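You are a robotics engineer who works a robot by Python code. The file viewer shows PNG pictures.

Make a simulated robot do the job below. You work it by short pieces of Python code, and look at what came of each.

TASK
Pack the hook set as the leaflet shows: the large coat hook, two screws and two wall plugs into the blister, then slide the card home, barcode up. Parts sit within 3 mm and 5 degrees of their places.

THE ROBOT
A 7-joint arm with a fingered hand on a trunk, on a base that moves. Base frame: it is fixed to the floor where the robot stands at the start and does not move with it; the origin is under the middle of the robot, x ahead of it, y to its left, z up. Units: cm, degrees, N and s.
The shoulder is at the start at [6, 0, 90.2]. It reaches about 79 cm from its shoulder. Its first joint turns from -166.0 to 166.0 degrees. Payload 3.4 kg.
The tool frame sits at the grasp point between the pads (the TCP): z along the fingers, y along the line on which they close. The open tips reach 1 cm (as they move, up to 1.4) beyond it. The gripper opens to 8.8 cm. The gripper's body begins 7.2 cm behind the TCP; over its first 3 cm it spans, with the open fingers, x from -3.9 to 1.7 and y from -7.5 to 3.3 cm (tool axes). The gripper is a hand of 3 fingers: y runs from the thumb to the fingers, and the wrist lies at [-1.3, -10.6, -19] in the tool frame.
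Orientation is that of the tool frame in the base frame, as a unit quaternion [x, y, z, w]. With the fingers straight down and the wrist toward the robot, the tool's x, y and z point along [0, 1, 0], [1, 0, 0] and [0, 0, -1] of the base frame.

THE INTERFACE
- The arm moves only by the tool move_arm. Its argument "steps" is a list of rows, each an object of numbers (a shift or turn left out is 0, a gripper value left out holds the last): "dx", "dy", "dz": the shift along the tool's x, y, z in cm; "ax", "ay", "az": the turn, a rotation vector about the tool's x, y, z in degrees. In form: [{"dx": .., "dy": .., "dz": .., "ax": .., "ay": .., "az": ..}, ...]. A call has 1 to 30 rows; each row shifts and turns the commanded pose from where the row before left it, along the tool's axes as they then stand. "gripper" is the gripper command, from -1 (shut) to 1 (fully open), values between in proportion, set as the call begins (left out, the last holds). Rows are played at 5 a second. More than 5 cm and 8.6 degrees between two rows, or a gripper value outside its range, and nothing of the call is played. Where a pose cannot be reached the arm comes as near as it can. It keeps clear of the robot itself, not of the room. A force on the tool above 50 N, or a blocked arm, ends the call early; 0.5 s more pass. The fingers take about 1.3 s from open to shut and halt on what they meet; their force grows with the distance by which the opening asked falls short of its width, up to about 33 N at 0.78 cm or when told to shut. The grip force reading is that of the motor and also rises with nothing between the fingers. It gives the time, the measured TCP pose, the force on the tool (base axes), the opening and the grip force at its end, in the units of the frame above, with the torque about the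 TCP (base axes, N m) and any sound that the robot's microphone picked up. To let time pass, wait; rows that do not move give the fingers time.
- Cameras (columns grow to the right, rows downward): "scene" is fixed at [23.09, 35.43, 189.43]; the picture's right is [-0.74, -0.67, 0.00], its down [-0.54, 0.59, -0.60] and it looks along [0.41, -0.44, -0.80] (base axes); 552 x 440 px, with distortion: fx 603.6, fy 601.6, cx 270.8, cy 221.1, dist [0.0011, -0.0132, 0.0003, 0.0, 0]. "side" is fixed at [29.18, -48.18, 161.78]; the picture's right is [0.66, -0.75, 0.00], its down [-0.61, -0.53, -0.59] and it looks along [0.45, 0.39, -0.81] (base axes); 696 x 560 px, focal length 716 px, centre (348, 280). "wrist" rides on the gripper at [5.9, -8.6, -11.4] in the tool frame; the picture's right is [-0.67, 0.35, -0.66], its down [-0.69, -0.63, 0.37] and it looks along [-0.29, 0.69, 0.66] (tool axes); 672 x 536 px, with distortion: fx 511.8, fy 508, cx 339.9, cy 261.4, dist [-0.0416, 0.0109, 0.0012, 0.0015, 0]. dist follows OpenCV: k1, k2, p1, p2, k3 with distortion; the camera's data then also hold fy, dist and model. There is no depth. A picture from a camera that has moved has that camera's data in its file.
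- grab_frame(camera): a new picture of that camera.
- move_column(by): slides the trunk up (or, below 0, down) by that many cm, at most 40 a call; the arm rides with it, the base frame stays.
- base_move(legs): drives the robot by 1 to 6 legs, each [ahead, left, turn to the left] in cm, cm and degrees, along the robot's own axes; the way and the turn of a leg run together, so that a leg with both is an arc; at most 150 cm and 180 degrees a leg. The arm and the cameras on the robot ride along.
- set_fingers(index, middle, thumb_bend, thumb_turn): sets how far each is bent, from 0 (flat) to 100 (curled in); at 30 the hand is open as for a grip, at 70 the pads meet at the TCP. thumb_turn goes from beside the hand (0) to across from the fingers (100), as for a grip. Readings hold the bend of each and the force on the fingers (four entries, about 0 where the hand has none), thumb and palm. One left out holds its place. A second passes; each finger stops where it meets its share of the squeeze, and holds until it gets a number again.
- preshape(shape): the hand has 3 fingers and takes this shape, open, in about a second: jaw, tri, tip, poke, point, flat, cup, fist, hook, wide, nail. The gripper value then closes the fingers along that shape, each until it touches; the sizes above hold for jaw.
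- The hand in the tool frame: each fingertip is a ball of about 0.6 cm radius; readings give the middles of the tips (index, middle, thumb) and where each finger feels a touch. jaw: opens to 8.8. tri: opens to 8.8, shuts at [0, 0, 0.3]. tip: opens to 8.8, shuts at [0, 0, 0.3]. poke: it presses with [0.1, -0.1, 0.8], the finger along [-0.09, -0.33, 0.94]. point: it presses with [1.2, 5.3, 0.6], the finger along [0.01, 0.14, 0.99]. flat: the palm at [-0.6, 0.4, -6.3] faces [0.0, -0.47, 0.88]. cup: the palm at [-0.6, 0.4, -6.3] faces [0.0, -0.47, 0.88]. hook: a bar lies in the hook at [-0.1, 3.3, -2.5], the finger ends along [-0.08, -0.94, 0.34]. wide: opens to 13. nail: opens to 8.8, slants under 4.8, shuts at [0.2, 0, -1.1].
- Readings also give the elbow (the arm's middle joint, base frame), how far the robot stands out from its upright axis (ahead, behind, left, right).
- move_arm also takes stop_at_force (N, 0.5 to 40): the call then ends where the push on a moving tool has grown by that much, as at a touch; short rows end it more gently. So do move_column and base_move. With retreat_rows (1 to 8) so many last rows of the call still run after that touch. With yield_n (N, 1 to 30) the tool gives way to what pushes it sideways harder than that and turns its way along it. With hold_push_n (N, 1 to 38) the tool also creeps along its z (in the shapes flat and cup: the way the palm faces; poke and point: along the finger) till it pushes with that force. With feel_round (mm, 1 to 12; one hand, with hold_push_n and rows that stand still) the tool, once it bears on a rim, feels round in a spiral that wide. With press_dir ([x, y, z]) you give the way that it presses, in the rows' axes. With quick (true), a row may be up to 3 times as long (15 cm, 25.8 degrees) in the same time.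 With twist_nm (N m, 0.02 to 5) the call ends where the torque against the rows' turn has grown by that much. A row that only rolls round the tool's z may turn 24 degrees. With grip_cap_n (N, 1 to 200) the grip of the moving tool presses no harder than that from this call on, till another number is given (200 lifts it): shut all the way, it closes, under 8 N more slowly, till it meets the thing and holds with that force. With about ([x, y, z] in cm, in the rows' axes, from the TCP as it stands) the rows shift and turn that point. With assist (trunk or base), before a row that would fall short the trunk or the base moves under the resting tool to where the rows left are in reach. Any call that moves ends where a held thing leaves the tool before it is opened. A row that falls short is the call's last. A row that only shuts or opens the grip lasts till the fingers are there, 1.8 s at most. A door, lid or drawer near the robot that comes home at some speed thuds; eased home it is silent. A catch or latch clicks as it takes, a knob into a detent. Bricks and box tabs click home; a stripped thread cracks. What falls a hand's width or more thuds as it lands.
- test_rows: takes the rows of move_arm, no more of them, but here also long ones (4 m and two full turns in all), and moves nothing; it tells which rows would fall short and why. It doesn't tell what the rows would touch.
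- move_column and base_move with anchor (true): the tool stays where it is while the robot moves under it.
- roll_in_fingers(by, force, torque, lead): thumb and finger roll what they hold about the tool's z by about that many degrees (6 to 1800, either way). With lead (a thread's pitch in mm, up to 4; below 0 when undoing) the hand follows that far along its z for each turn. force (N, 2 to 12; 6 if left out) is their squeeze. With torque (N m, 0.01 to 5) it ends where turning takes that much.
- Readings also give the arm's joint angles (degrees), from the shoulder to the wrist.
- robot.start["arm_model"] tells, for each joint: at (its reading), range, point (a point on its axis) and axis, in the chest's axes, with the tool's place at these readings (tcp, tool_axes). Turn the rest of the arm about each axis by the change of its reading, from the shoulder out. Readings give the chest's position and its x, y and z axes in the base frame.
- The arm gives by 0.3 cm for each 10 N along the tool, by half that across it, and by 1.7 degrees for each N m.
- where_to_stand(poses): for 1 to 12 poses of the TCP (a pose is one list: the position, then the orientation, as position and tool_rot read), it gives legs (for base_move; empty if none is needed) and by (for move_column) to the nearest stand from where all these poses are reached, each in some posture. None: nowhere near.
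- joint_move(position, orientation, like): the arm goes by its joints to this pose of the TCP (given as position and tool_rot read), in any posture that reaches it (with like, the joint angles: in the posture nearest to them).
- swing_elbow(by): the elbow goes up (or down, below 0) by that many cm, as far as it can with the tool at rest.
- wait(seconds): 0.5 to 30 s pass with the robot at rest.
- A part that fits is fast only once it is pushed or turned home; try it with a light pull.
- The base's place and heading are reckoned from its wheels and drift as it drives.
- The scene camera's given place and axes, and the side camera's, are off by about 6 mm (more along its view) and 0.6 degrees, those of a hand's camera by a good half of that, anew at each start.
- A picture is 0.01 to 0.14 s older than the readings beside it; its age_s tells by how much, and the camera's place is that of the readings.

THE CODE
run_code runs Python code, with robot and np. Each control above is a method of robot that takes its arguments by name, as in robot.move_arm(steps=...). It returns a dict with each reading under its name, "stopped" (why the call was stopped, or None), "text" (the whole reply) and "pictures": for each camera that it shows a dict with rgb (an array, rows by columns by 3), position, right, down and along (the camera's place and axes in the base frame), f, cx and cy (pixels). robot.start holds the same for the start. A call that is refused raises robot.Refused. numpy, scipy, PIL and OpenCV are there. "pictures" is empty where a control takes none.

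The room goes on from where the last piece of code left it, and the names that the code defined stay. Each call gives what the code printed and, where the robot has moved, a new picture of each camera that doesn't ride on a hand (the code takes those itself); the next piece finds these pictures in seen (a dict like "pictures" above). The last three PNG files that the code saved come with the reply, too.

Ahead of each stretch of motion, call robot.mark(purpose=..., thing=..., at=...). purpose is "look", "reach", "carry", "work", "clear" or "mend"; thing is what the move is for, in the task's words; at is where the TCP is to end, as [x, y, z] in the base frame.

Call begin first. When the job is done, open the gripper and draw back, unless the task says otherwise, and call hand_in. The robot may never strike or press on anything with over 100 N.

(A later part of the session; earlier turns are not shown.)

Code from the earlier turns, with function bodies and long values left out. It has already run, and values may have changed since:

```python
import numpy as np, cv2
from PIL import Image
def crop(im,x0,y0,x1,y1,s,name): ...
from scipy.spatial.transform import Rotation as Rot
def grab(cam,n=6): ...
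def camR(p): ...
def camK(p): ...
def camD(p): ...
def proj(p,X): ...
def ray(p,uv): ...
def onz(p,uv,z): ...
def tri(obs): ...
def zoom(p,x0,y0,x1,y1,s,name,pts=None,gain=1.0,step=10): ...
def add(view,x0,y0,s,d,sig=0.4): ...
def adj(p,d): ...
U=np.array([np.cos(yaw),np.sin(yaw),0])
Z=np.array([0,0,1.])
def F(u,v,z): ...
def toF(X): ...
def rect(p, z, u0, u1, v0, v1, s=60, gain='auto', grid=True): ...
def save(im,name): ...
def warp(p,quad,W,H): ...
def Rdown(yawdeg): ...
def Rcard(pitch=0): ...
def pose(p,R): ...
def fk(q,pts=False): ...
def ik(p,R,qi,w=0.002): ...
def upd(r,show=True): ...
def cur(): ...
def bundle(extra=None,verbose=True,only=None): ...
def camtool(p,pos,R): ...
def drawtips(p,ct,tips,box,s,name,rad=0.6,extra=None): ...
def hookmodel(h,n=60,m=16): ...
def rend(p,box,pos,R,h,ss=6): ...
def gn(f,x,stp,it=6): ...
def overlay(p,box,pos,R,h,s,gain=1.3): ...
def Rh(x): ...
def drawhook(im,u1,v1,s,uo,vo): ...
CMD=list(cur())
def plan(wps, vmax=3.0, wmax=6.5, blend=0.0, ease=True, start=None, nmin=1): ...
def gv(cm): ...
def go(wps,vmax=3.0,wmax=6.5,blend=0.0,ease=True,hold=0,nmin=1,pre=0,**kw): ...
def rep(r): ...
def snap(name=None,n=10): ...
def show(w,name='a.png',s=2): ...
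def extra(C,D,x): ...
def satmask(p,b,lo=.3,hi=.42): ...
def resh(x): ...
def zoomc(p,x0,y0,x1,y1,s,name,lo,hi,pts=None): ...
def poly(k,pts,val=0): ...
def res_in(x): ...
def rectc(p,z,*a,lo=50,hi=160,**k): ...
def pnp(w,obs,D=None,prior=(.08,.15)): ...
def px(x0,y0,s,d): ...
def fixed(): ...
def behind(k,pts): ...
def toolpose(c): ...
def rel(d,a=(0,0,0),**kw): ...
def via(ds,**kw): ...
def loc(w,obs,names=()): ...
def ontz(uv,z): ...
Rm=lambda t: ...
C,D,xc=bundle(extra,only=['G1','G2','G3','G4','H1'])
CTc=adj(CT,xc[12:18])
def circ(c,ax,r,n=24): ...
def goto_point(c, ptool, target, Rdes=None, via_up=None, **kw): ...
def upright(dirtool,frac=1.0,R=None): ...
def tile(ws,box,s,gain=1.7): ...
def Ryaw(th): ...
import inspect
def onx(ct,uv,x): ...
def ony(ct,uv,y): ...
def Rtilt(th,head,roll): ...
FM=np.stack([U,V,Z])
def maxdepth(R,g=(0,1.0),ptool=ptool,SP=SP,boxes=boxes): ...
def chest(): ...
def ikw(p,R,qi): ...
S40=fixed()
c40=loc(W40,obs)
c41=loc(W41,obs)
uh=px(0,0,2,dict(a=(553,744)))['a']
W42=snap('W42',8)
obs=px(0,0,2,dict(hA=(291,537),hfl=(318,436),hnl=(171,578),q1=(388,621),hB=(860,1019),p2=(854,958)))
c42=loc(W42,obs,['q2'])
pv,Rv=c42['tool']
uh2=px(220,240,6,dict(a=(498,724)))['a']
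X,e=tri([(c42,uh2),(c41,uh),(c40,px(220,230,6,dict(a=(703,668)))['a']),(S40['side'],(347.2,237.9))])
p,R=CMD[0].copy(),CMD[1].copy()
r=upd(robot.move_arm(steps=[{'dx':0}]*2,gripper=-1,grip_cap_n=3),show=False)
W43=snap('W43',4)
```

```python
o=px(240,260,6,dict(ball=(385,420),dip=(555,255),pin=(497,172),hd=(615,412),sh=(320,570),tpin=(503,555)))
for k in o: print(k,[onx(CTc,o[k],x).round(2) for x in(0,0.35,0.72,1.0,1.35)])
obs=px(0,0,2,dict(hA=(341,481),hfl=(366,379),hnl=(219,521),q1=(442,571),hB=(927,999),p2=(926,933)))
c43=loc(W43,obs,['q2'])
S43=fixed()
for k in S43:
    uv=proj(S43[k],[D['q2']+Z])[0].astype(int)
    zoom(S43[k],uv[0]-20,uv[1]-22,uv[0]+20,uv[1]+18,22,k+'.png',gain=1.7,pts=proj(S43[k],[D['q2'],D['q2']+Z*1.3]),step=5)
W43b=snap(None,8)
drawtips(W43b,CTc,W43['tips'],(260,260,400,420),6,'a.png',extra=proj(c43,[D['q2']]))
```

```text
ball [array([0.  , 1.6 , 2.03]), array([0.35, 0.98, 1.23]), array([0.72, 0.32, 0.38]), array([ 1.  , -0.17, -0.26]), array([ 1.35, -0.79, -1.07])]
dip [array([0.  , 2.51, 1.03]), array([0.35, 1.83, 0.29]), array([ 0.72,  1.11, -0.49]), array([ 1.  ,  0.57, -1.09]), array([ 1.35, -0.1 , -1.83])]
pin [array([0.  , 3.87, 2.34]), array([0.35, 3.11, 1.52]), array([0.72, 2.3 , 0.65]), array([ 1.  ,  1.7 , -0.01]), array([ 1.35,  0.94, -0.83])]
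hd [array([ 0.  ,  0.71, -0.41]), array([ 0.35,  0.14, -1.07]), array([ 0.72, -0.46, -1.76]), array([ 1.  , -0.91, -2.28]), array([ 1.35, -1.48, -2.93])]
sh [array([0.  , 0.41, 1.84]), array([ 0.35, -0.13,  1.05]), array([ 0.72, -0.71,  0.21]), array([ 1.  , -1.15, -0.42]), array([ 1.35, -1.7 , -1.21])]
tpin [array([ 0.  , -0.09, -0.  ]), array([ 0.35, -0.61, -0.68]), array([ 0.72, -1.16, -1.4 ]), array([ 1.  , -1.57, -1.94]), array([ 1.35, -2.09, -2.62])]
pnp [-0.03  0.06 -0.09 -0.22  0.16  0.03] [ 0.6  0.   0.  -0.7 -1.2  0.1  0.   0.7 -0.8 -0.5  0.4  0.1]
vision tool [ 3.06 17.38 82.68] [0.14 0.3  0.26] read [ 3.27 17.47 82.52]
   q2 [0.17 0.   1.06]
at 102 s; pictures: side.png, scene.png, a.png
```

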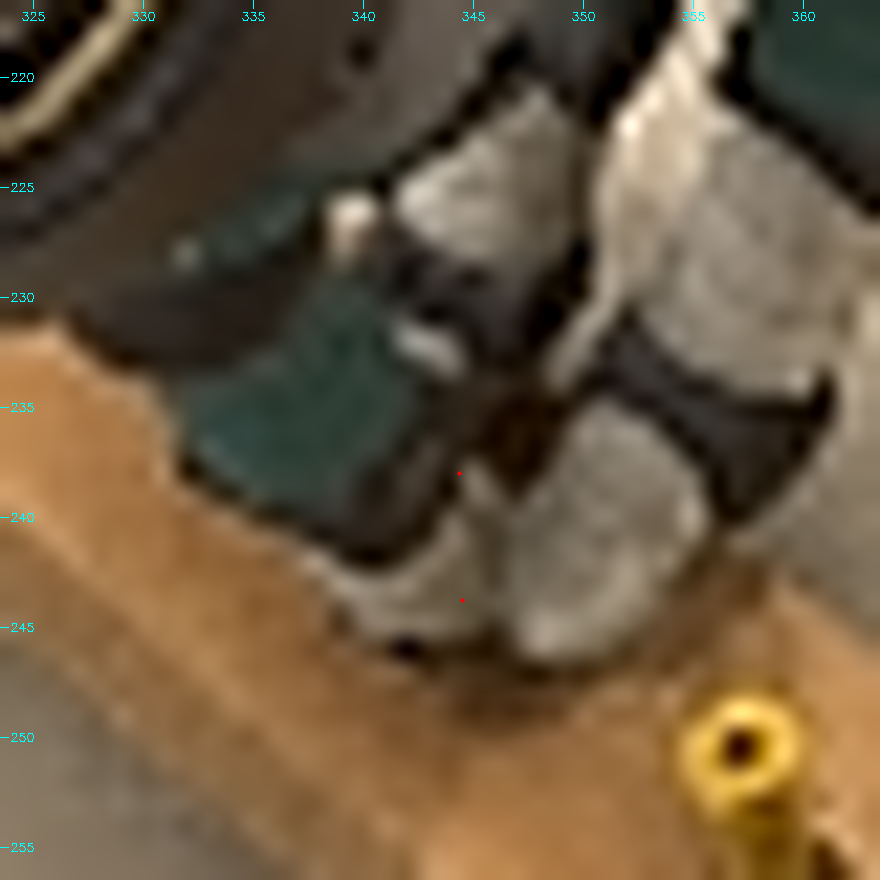

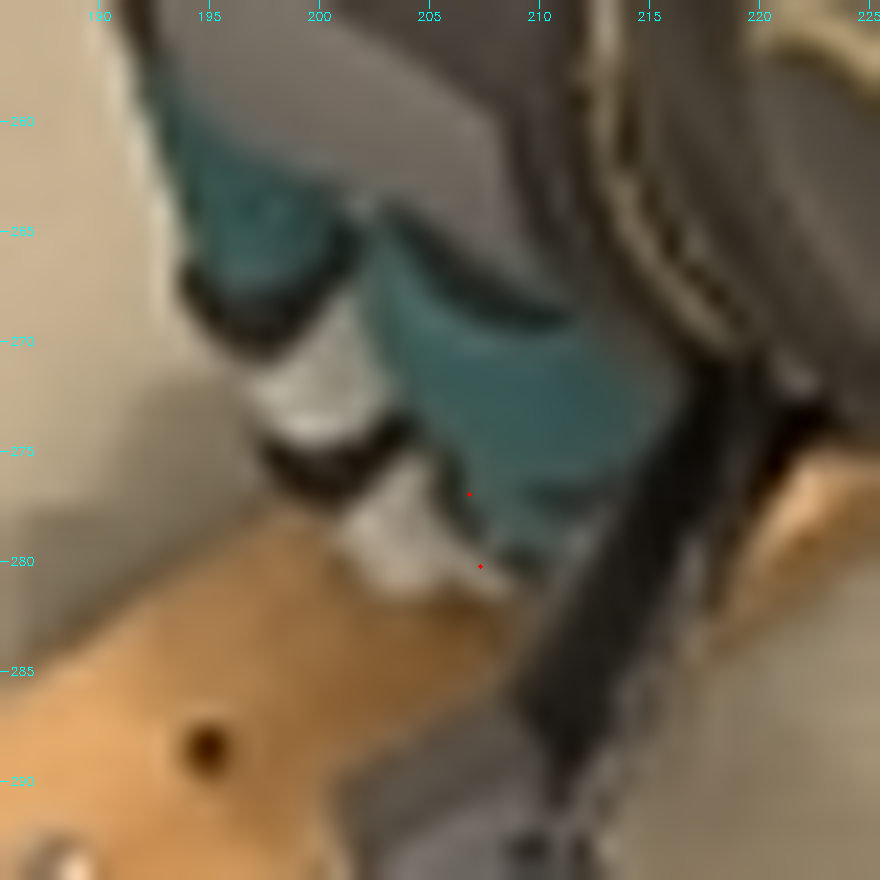

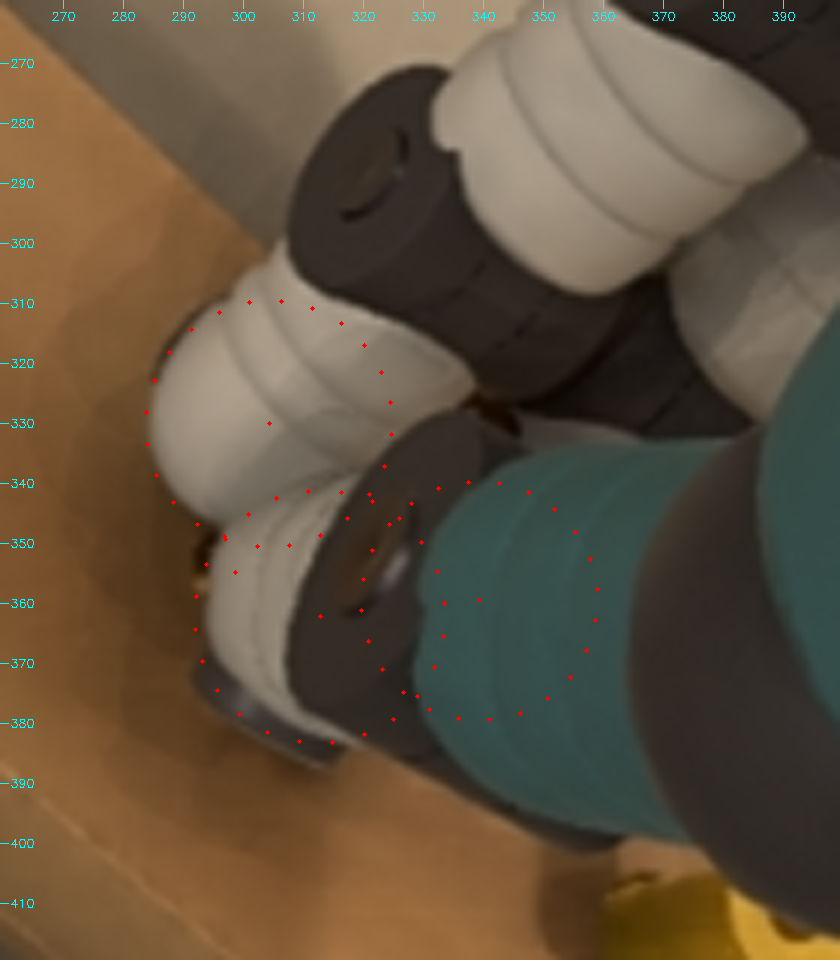

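```python
robot.mark(purpose='carry',thing='second screw',at=[float(x) for x in F(-0.2,1.0,87.5).round(2)])
p,R=CMD[0].copy(),CMD[1].copy()
r=go([(p+Z*0.9+U*0.05,R),(p+Z*2.0+U*0.05,R)],vmax=0.5)
W44=snap('W44',4); show(W44,'a.png',2); zoom(W44,240,260,400,400,6,'b.png',gain=1.5)
S44=fixed()
k='side'; uv=proj(S44[k],[D['q2']+Z*2])[0].astype(int)
zoom(S44[k],uv[0]-20,uv[1]-22,uv[0]+20,uv[1]+18,22,k+'.png',gain=1.7,pts=proj(S44[k],[D['q2']]),step=5)
```

```text
stopped None t 103.3 pos [77.14 -4.1  84.68] F [ 3.17 17.42 84.68] err [-0.1  -0.11  0.07] [ 0.32 -0.2  -0.13]
{'wrist_force': [0.3, 0.1, -0.8], 'torque': [0.01, -0.02, 0.01], 'finger_gap': 0.0, 'grasp_force': 3.3, 'shape': 'tri', 'bend': [71.0, 71.0, 70.0, 100.0], 'finger forces': [0.3, 0.0, 0.1, 0.0, 0.1, 0.0], 'fingertips': [[0.75, 0.22, 0.24], [-0.83, 0.26, 0.25], [0.0, -0.21, 0.21]], 'joint angles': [1.2, 33.8, -5.8, 74.2, 4.6, 35.3, -1.7], 'elbow': [36.11, -0.59, 110.15], "joints allow a turn about the tool's z of": [70.0, -60.0], 'chest position': [12.76, 0.02, 90.27]}
at 103 s; pictures: scene, side, a.png, b.png, side.png
```

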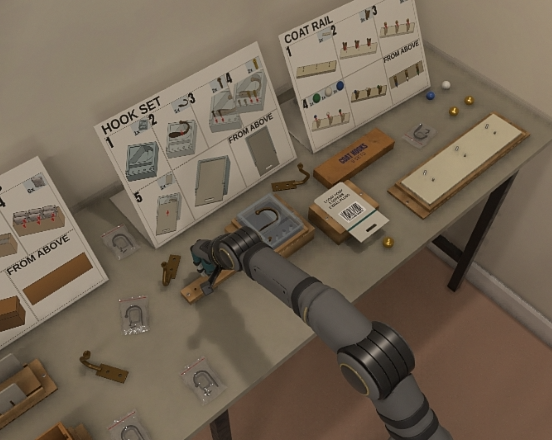

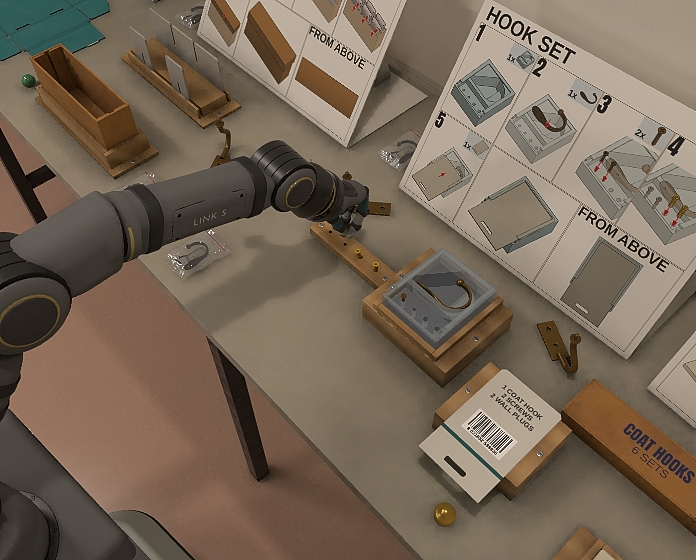

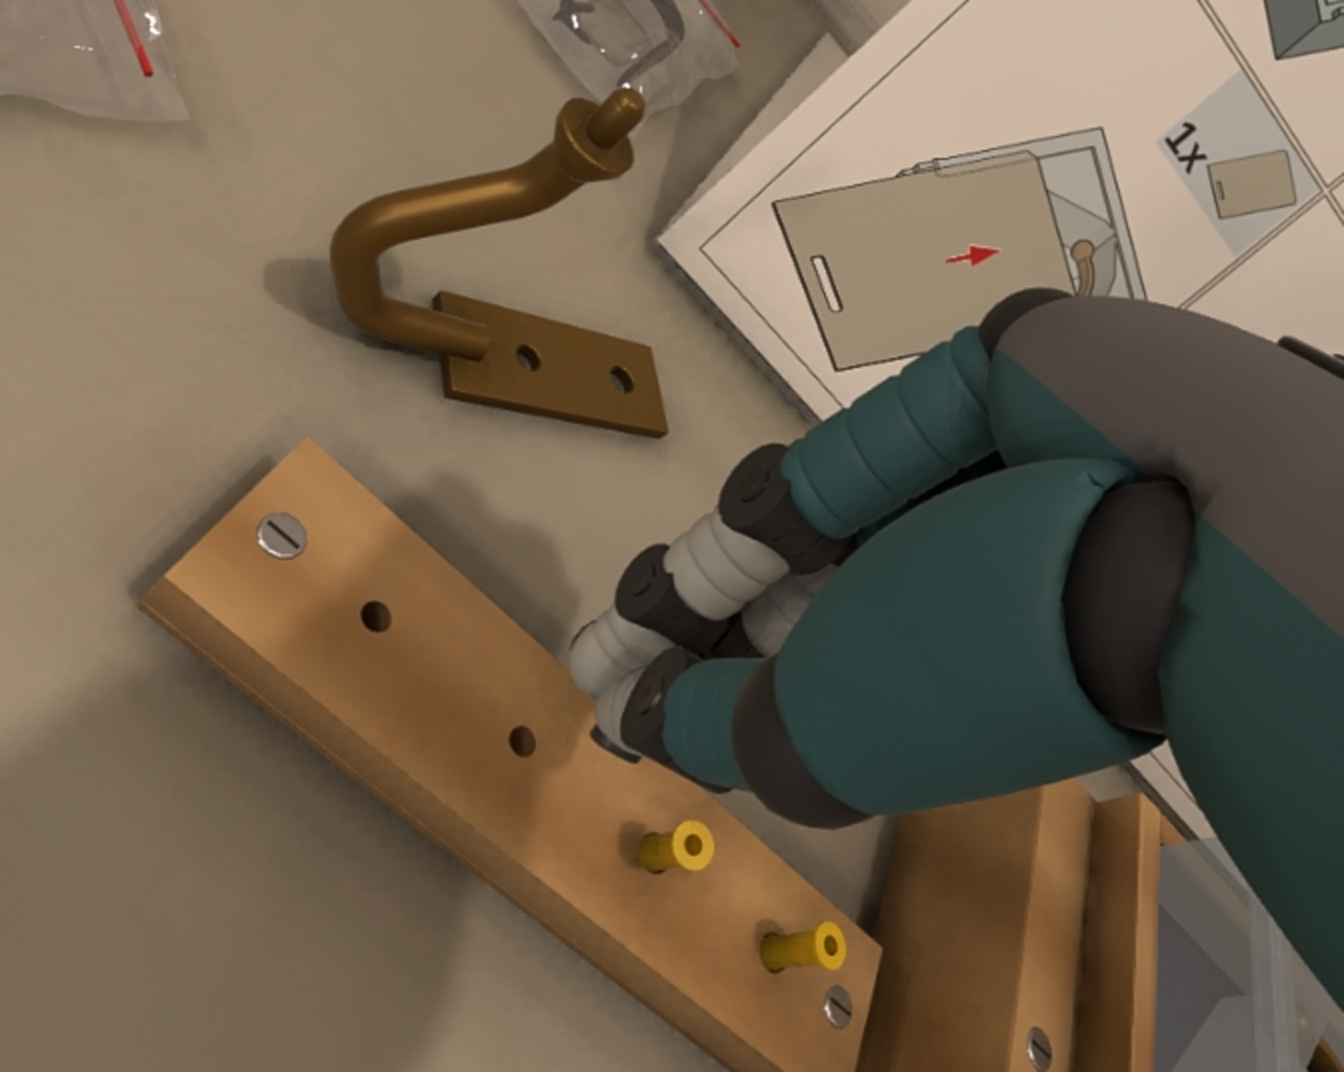

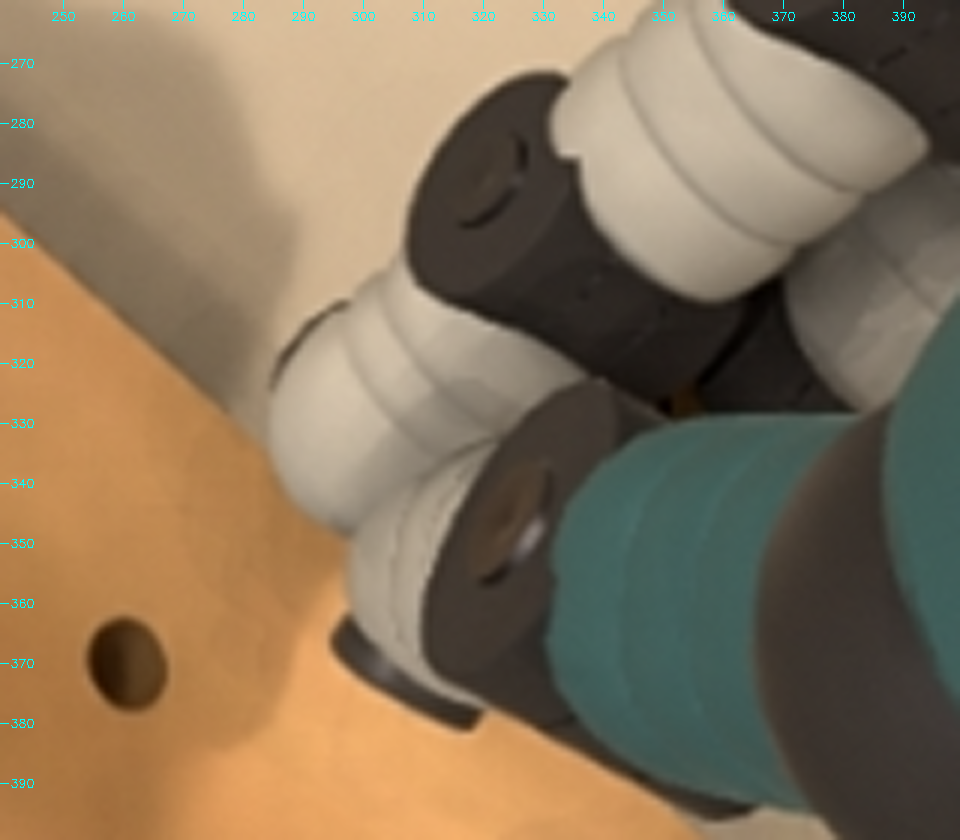

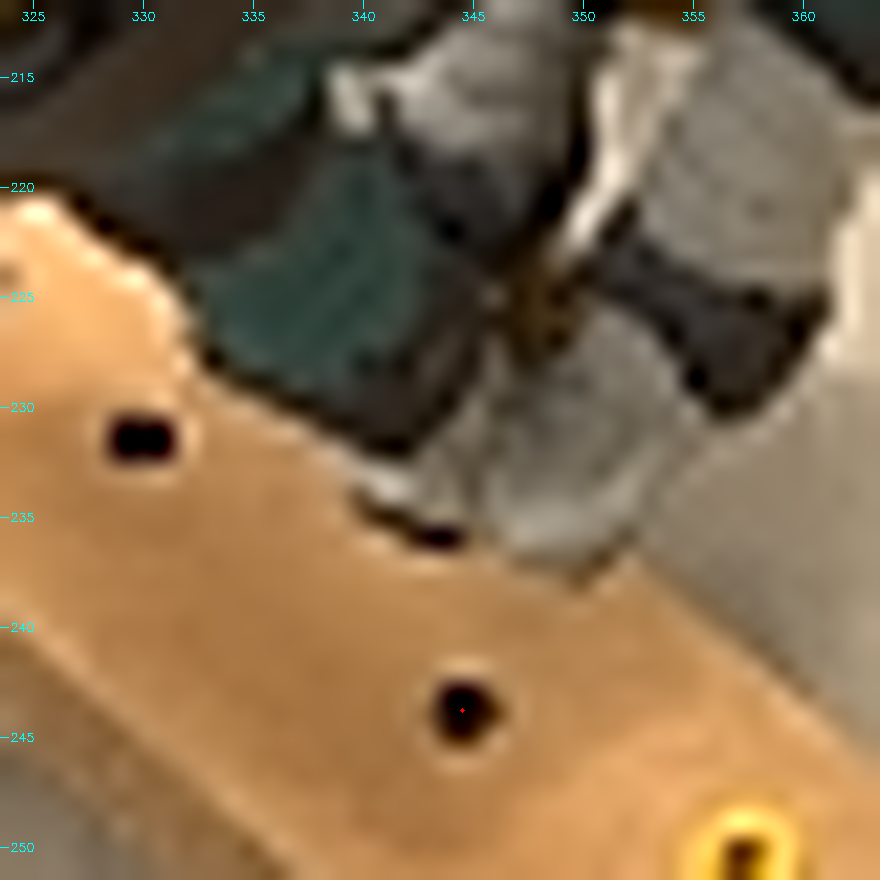

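```python
obs=px(0,0,2,dict(hA=(281,535),hfl=(307,437),hnl=(164,575),q1=(375,616),hB=(837,1006),p2=(829,945),q2=(522,740)))
c44=loc(W44,obs,['q2'])
pv,Rv=c44['tool']
S44={c:grab(c,25) for c in('side','scene')}
for k in S44:
    for a in('position','right','down','along'): S44[k][a]=C[k][a]
hd_t=np.array([-0.05,0.5,-0.45])
pts=[pv+Rv@hd_t]+[pv+Rv@(hd_t+2.4*np.array([0,np.sin(np.radians(a)),np.cos(np.radians(a))])) for a in(0,15,30,45,60)]
for k in S44:
    uv=proj(S44[k],[D['q2']+Z*2])[0].astype(int)
    zoom(S44[k],uv[0]-20,uv[1]-22,uv[0]+20,uv[1]+18,22,k+'.png',gain=1.7,pts=proj(S44[k],pts),step=5)
W44b=snap(None,15)
zoom(W44b,240,260,400,400,6,'b.png',gain=1.7,pts=proj(c44,pts))
```

```text
pnp [ 0.05 -0.05 -0.17 -0.29  0.03 -0.05] [ 0.4 -0.4  0.1 -0.3 -0.3  0.2 -0.   0.1 -0.4 -0.6  0.4  0.2 -0.   0.6]
vision tool [ 3.07 17.34 84.75] [-0.05  0.28  0.24] read [ 3.17 17.42 84.68]
   q2 [ 0.19 -0.01  3.13]
at 103 s; pictures: side.png, scene.png, b.png
```

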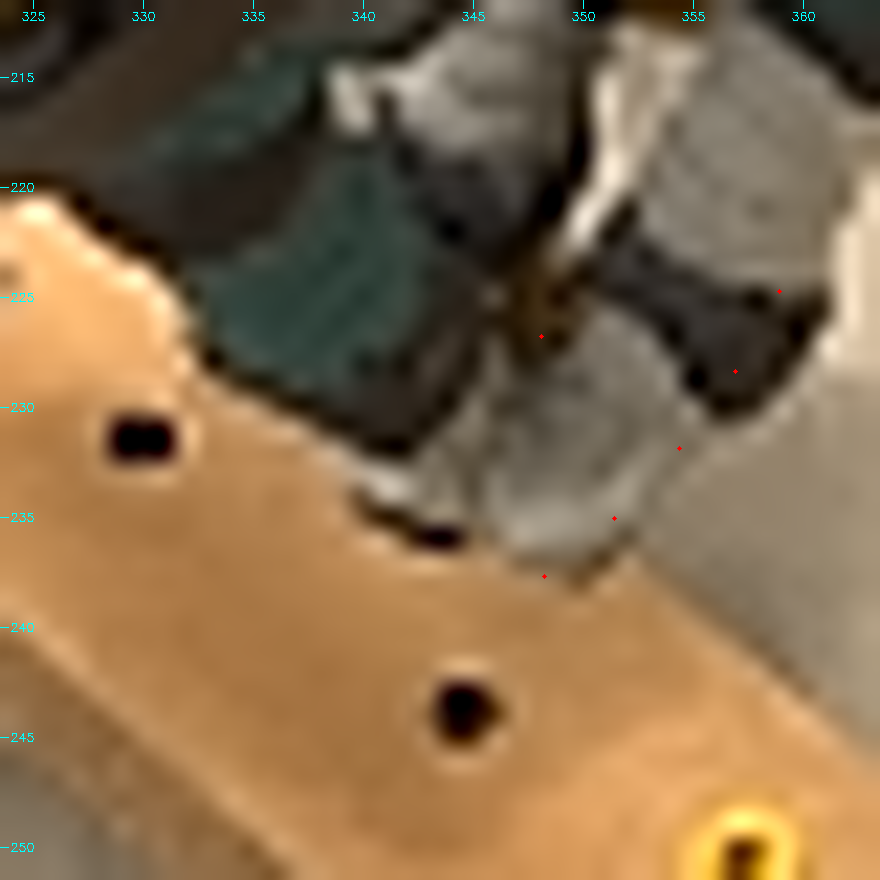

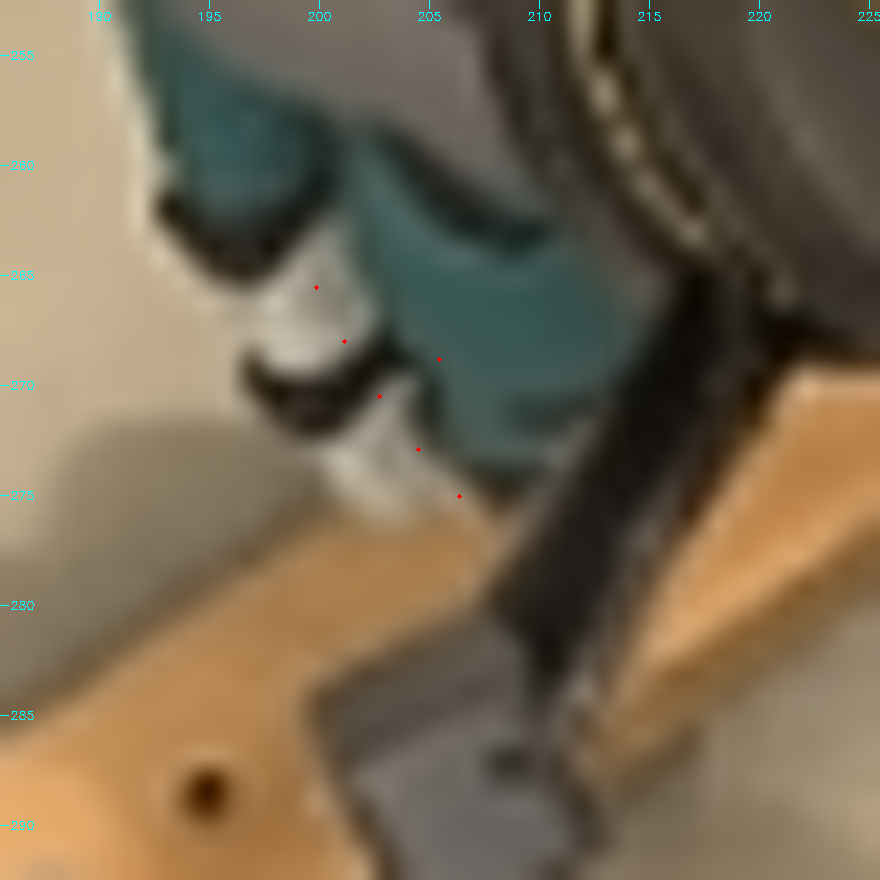

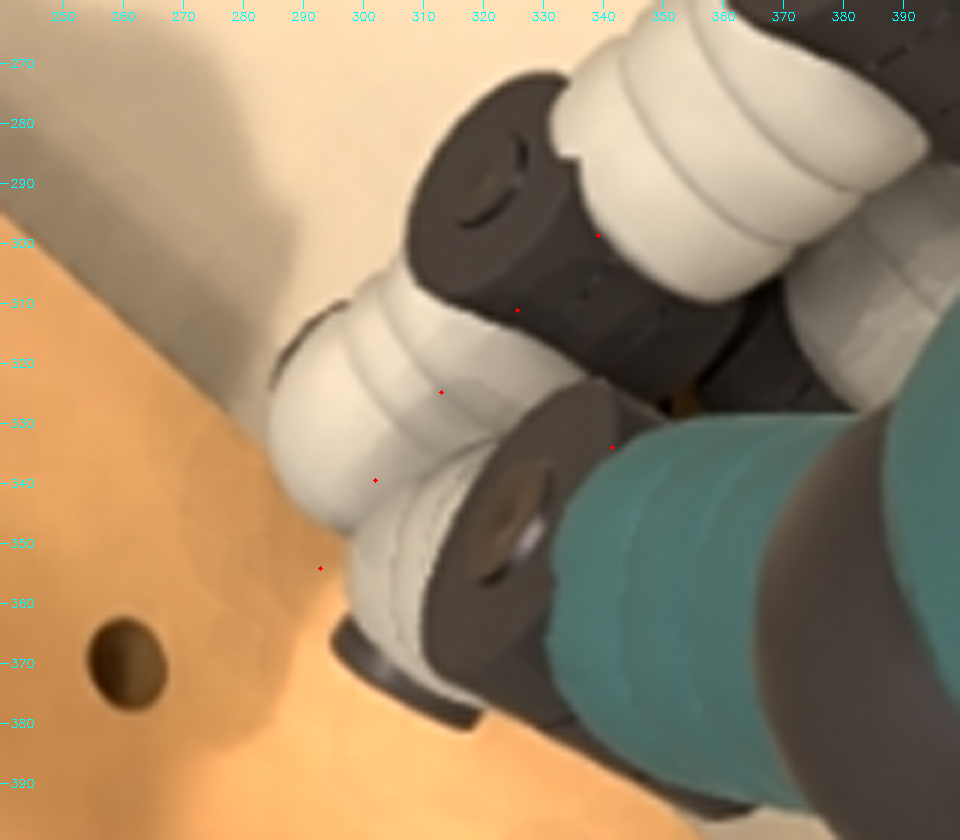

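```python
r=upd(robot.set_fingers(thumb_bend=70),show=False); rep(r)
W45=snap('W45',6); show(W45,'a.png',2); zoom(W45,240,260,400,400,6,'b.png',gain=1.5)
S45=fixed()
k='side'; uv=proj(S45[k],[D['q2']+Z*2])[0].astype(int)
zoom(S45[k],uv[0]-20,uv[1]-22,uv[0]+20,uv[1]+18,22,k+'.png',gain=1.7,pts=proj(S45[k],[D['q2']]),step=5)
```

```text
stopped None t 104.1 pos [77.12 -4.1  84.65] F [ 3.15 17.42 84.65] err [-0.12 -0.11  0.04] [ 0.32 -0.04 -0.14]
{'wrist_force': [-0.1, 0.1, -0.4], 'mean force': [-0.25, 0.0, 0.06], 'torque': [0.03, -0.02, 0.0], 'finger_gap': 0.0, 'grasp_force': 0.3, 'shape': 'fingers', 'bend': [71.0, 72.0, 70.0, 100.0], 'finger forces': [0.2, 0.2, 0.0, 0.1, 0.0, 0.0], 'fingertips': [[0.73, 0.11, 0.27], [-0.78, 0.03, 0.19], [0.0, -0.61, 0.3]], 'joint angles': [1.2, 33.8, -5.8, 74.2, 4.6, 35.3, -1.7], 'elbow': [36.11, -0.59, 110.15], 'chest position': [12.76, 0.03, 90.27]}
at 105 s; pictures: scene, side, a.png, b.png, side.png
```

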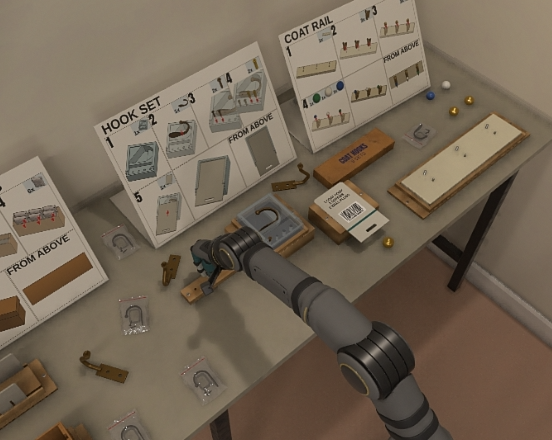

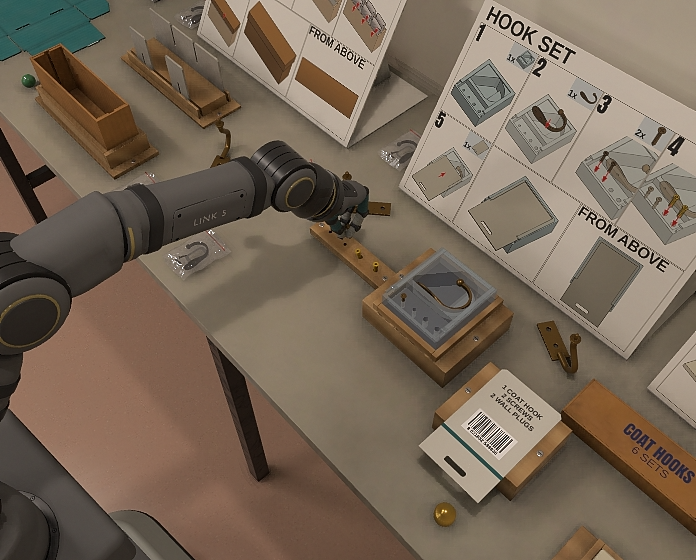

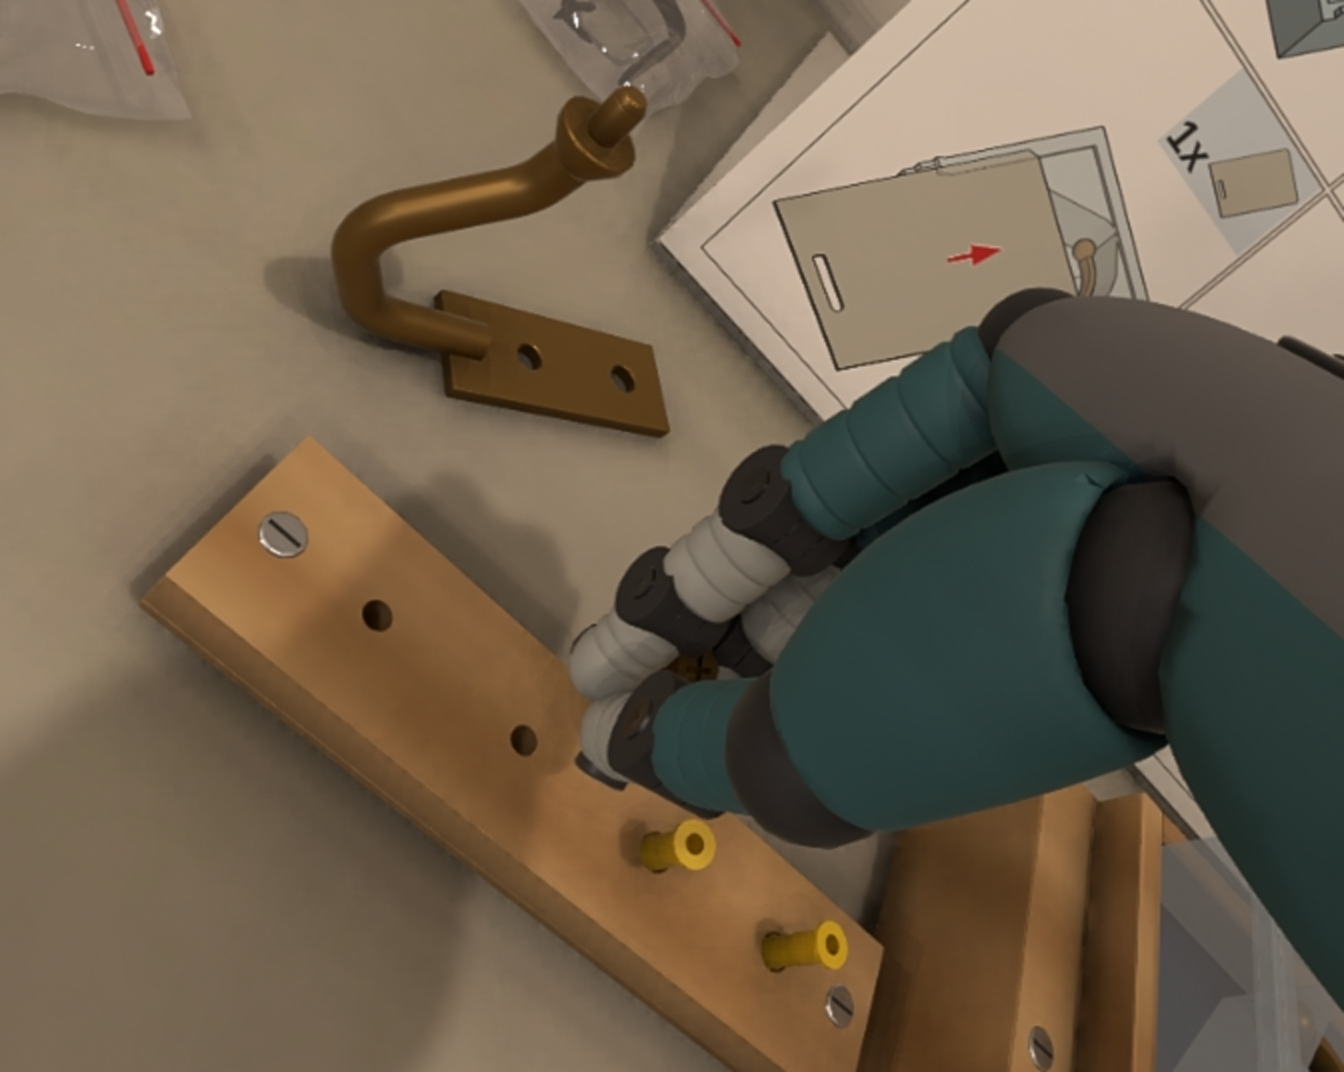

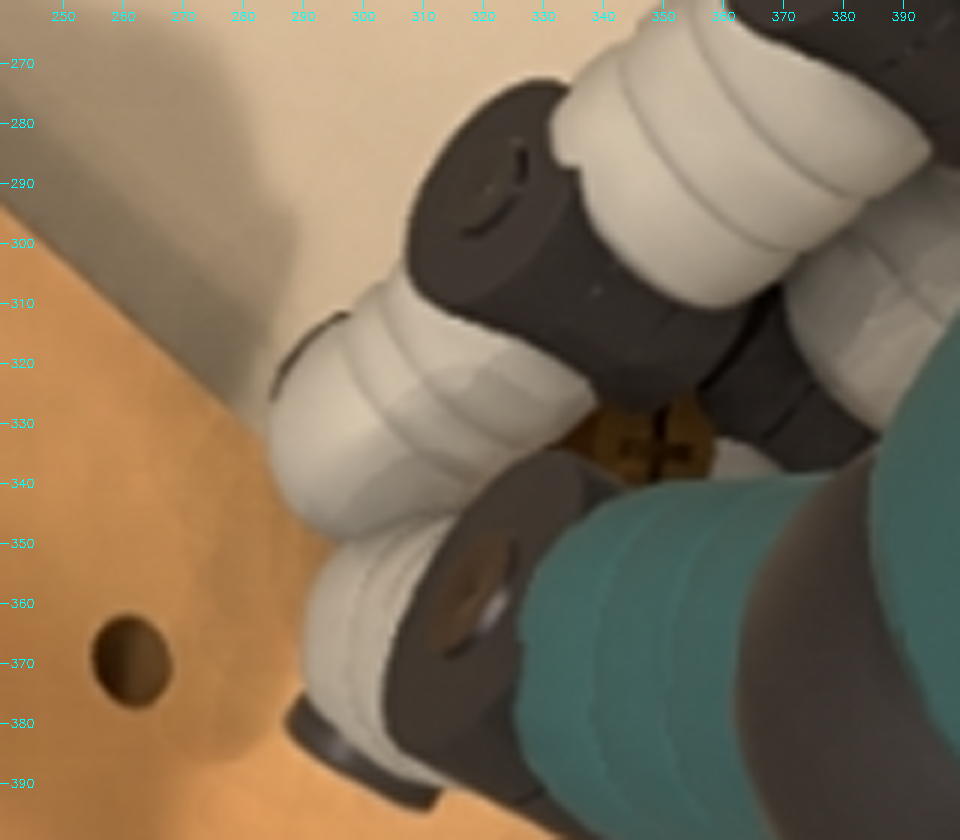

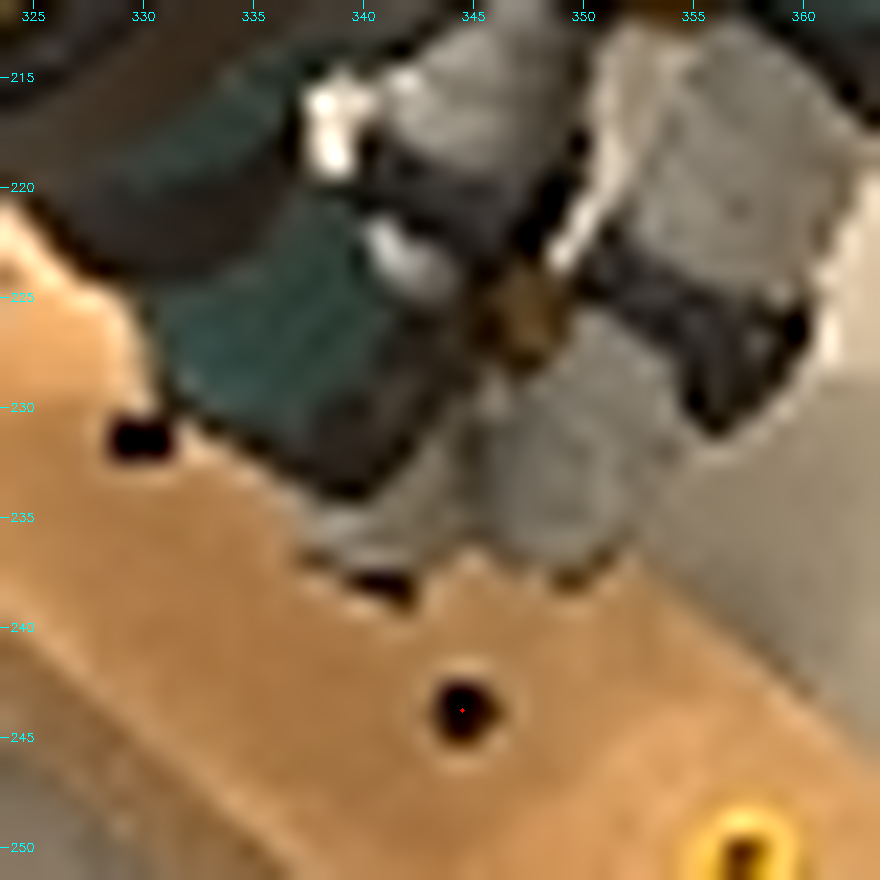

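```python
W45b=snap('W45b',25)
obs=px(0,0,2,dict(hA=(283,534),hfl=(309,436),hnl=(166,574),q1=(377,615),hB=(839,1005),p2=(830,944),q2=(524,739)))
c45=loc(W45b,obs,['q2']); pv,Rv=c45['tool']
X,e=tri([(c45,(348.9,334.8)),(S45['side'],(347.1,226.0))]); Ht=Rv.T@(X-pv); print(Ht.round(2),e)
print([onx(CTc,(348.9,334.8),x).round(2) for x in(-0.1,-0.03,0.05)])
def ringpts(c0,n,r,N=36):
    n=np.array(n,float); n/=np.linalg.norm(n); e1=np.cross(n,[1,0,0.]); e1/=np.linalg.norm(e1); e2=np.cross(n,e1)
    return [c0+r*(np.cos(a)*e1+np.sin(a)*e2) for a in np.linspace(0,2*np.pi,N,endpoint=False)]
Hc=onx(CTc,(348.9,334.8),-0.03)
ims=[]
for a in(-10,0,10,20):
    n=np.array([0,np.sin(np.radians(a)),np.cos(np.radians(a))])
    zoomc(W45b,325,315,370,350,14,'t.png',0,110,pts=proj(CTc,ringpts(Hc,n,0.38)+[Hc+n*s for s in(0.3,0.6,0.9)])); ims.append(np.array(Image.open('t.png')))
save(np.vstack([np.hstack(ims[:2]),np.hstack(ims[2:])]),'a.png')
zoomc(W45b,325,315,370,350,24,'t.png',0,100)
```

```text
pnp [ 0.05 -0.06 -0.19 -0.27  0.03 -0.06] [ 0.4 -0.4  0.  -0.3 -0.2  0.2 -0.   0.1 -0.6 -0.6  0.8  0.2 -0.1  0.6]
vision tool [ 3.05 17.35 84.72] [0.01 0.29 0.25] read [ 3.15 17.42 84.65]
   q2 [0.18 0.01 3.1 ]
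[-0.07  0.33 -0.83] [array([-0.2,  0.4]), array([ 0. , -0.1])]
[array([-0.1 ,  0.39, -0.78]), array([-0.03,  0.28, -0.9 ]), array([ 0.05,  0.16, -1.04])]
at 105 s; pictures: a.png, t.png
```

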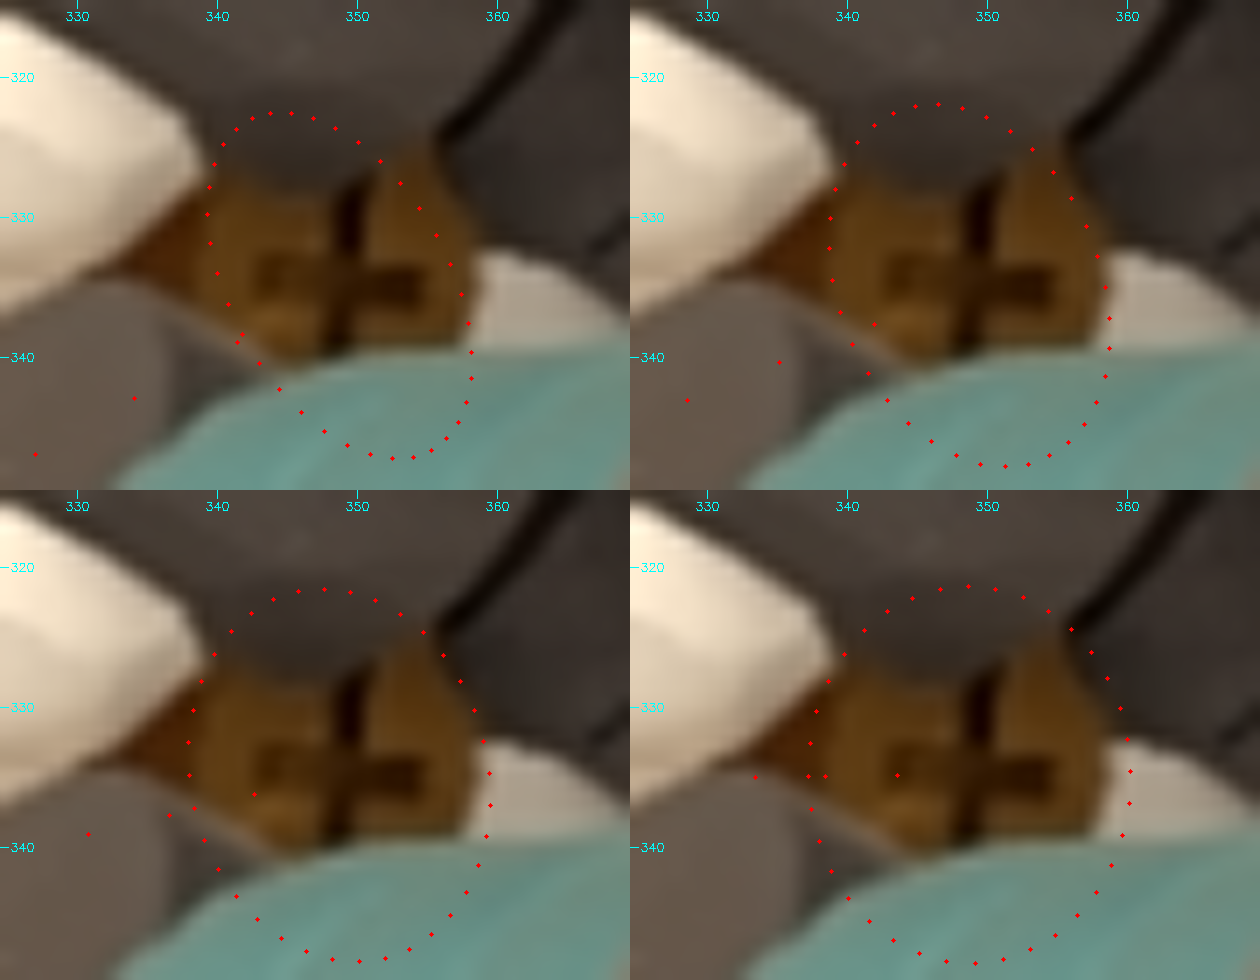

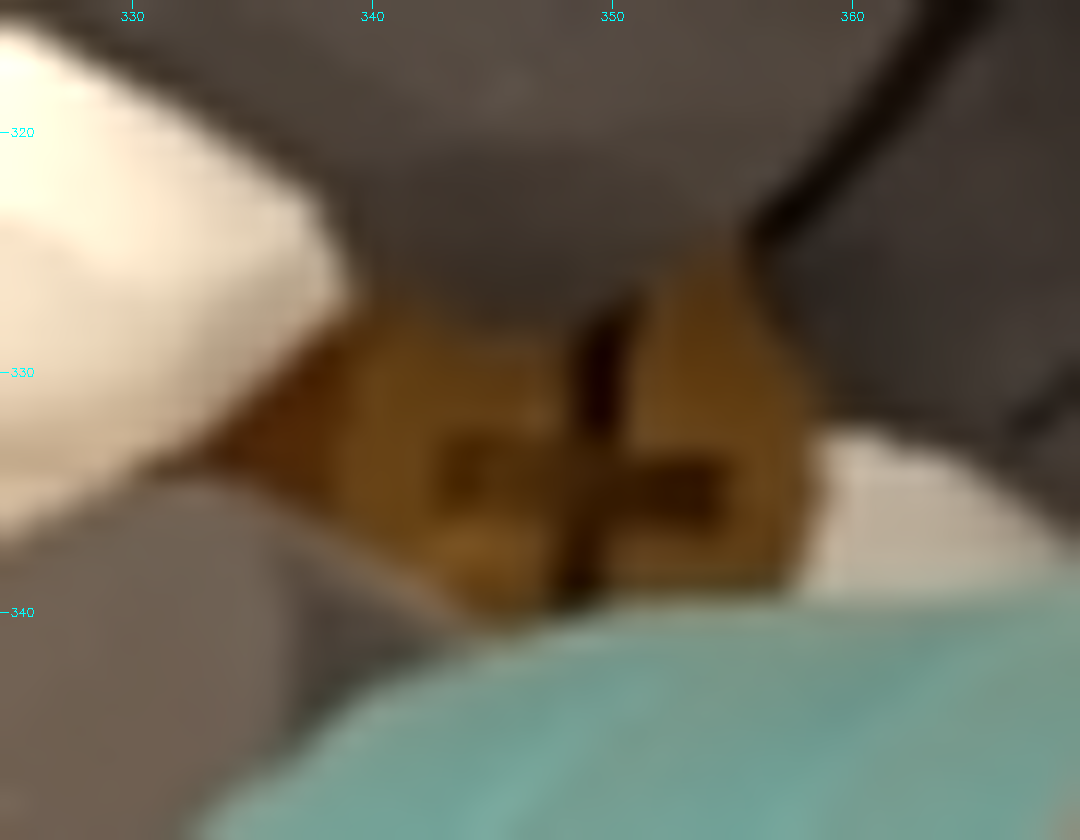

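```python
robot.mark(purpose='mend',thing='second screw',at=[float(x) for x in F(3.06,17.0,85.3).round(2)])
p,R=CMD[0].copy(),CMD[1].copy()
Rp=R@Rot.from_rotvec([np.radians(-28),0,0]).as_matrix()
print('tool z in F',(FM@Rp[:,2]).round(2),'tool y',(FM@Rp[:,1]).round(2))
wps=[(p+Z*0.6,Rp)]
rows,end,path=plan(wps,vmax=2,wmax=7.5)
t=robot.test_rows(steps=rows); print(len(rows),t['text'][:300])
if (FM@Rp[:,2])[0]>0 and 'every row' in t['text']:
    r=go(wps,vmax=2,wmax=7.5)
    W46=snap('W46',8); show(W46,'a.png',2); zoom(W46,240,260,400,400,6,'b.png',gain=1.5)
```

```text
tool z in F [ 0.47 -0.   -0.88] tool y [ 0.88 -0.    0.47]
6 every row is in reach
fingertips at the last pose, as now bent (base frame): [[77.5, -3.4, 85.0], [77.3, -4.9, 85.1], [76.8, -4.0, 84.7]]
stopped None t 106.1 pos [77.08 -3.93 85.27] F [ 3.09 17.59 85.27] err [-0.16  0.06  0.06] [ 0.06 -0.04 -0.26]
{'wrist_force': [-1.0, 0.5, -0.1], 'torque': [0.0, 0.03, 0.0], 'finger_gap': 0.0, 'grasp_force': 0.4, 'shape': 'fingers', 'bend': [71.0, 72.0, 70.0, 100.0], 'finger forces': [0.1, 0.1, 0.0, 0.1, 0.1, 0.0], 'fingertips': [[0.73, 0.11, 0.27], [-0.78, 0.03, 0.19], [0.0, -0.61, 0.3]], 'joint angles': [2.6, 22.7, -2.4, 103.9, 4.1, -11.4, -2.6], 'elbow': [31.77, -0.57, 113.26], "joints allow a turn about the tool's z of": [10.0, -20.0], 'chest position': [12.75, 0.03, 90.27]}
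at 106 s; pictures: scene, side, a.png, b.png
```

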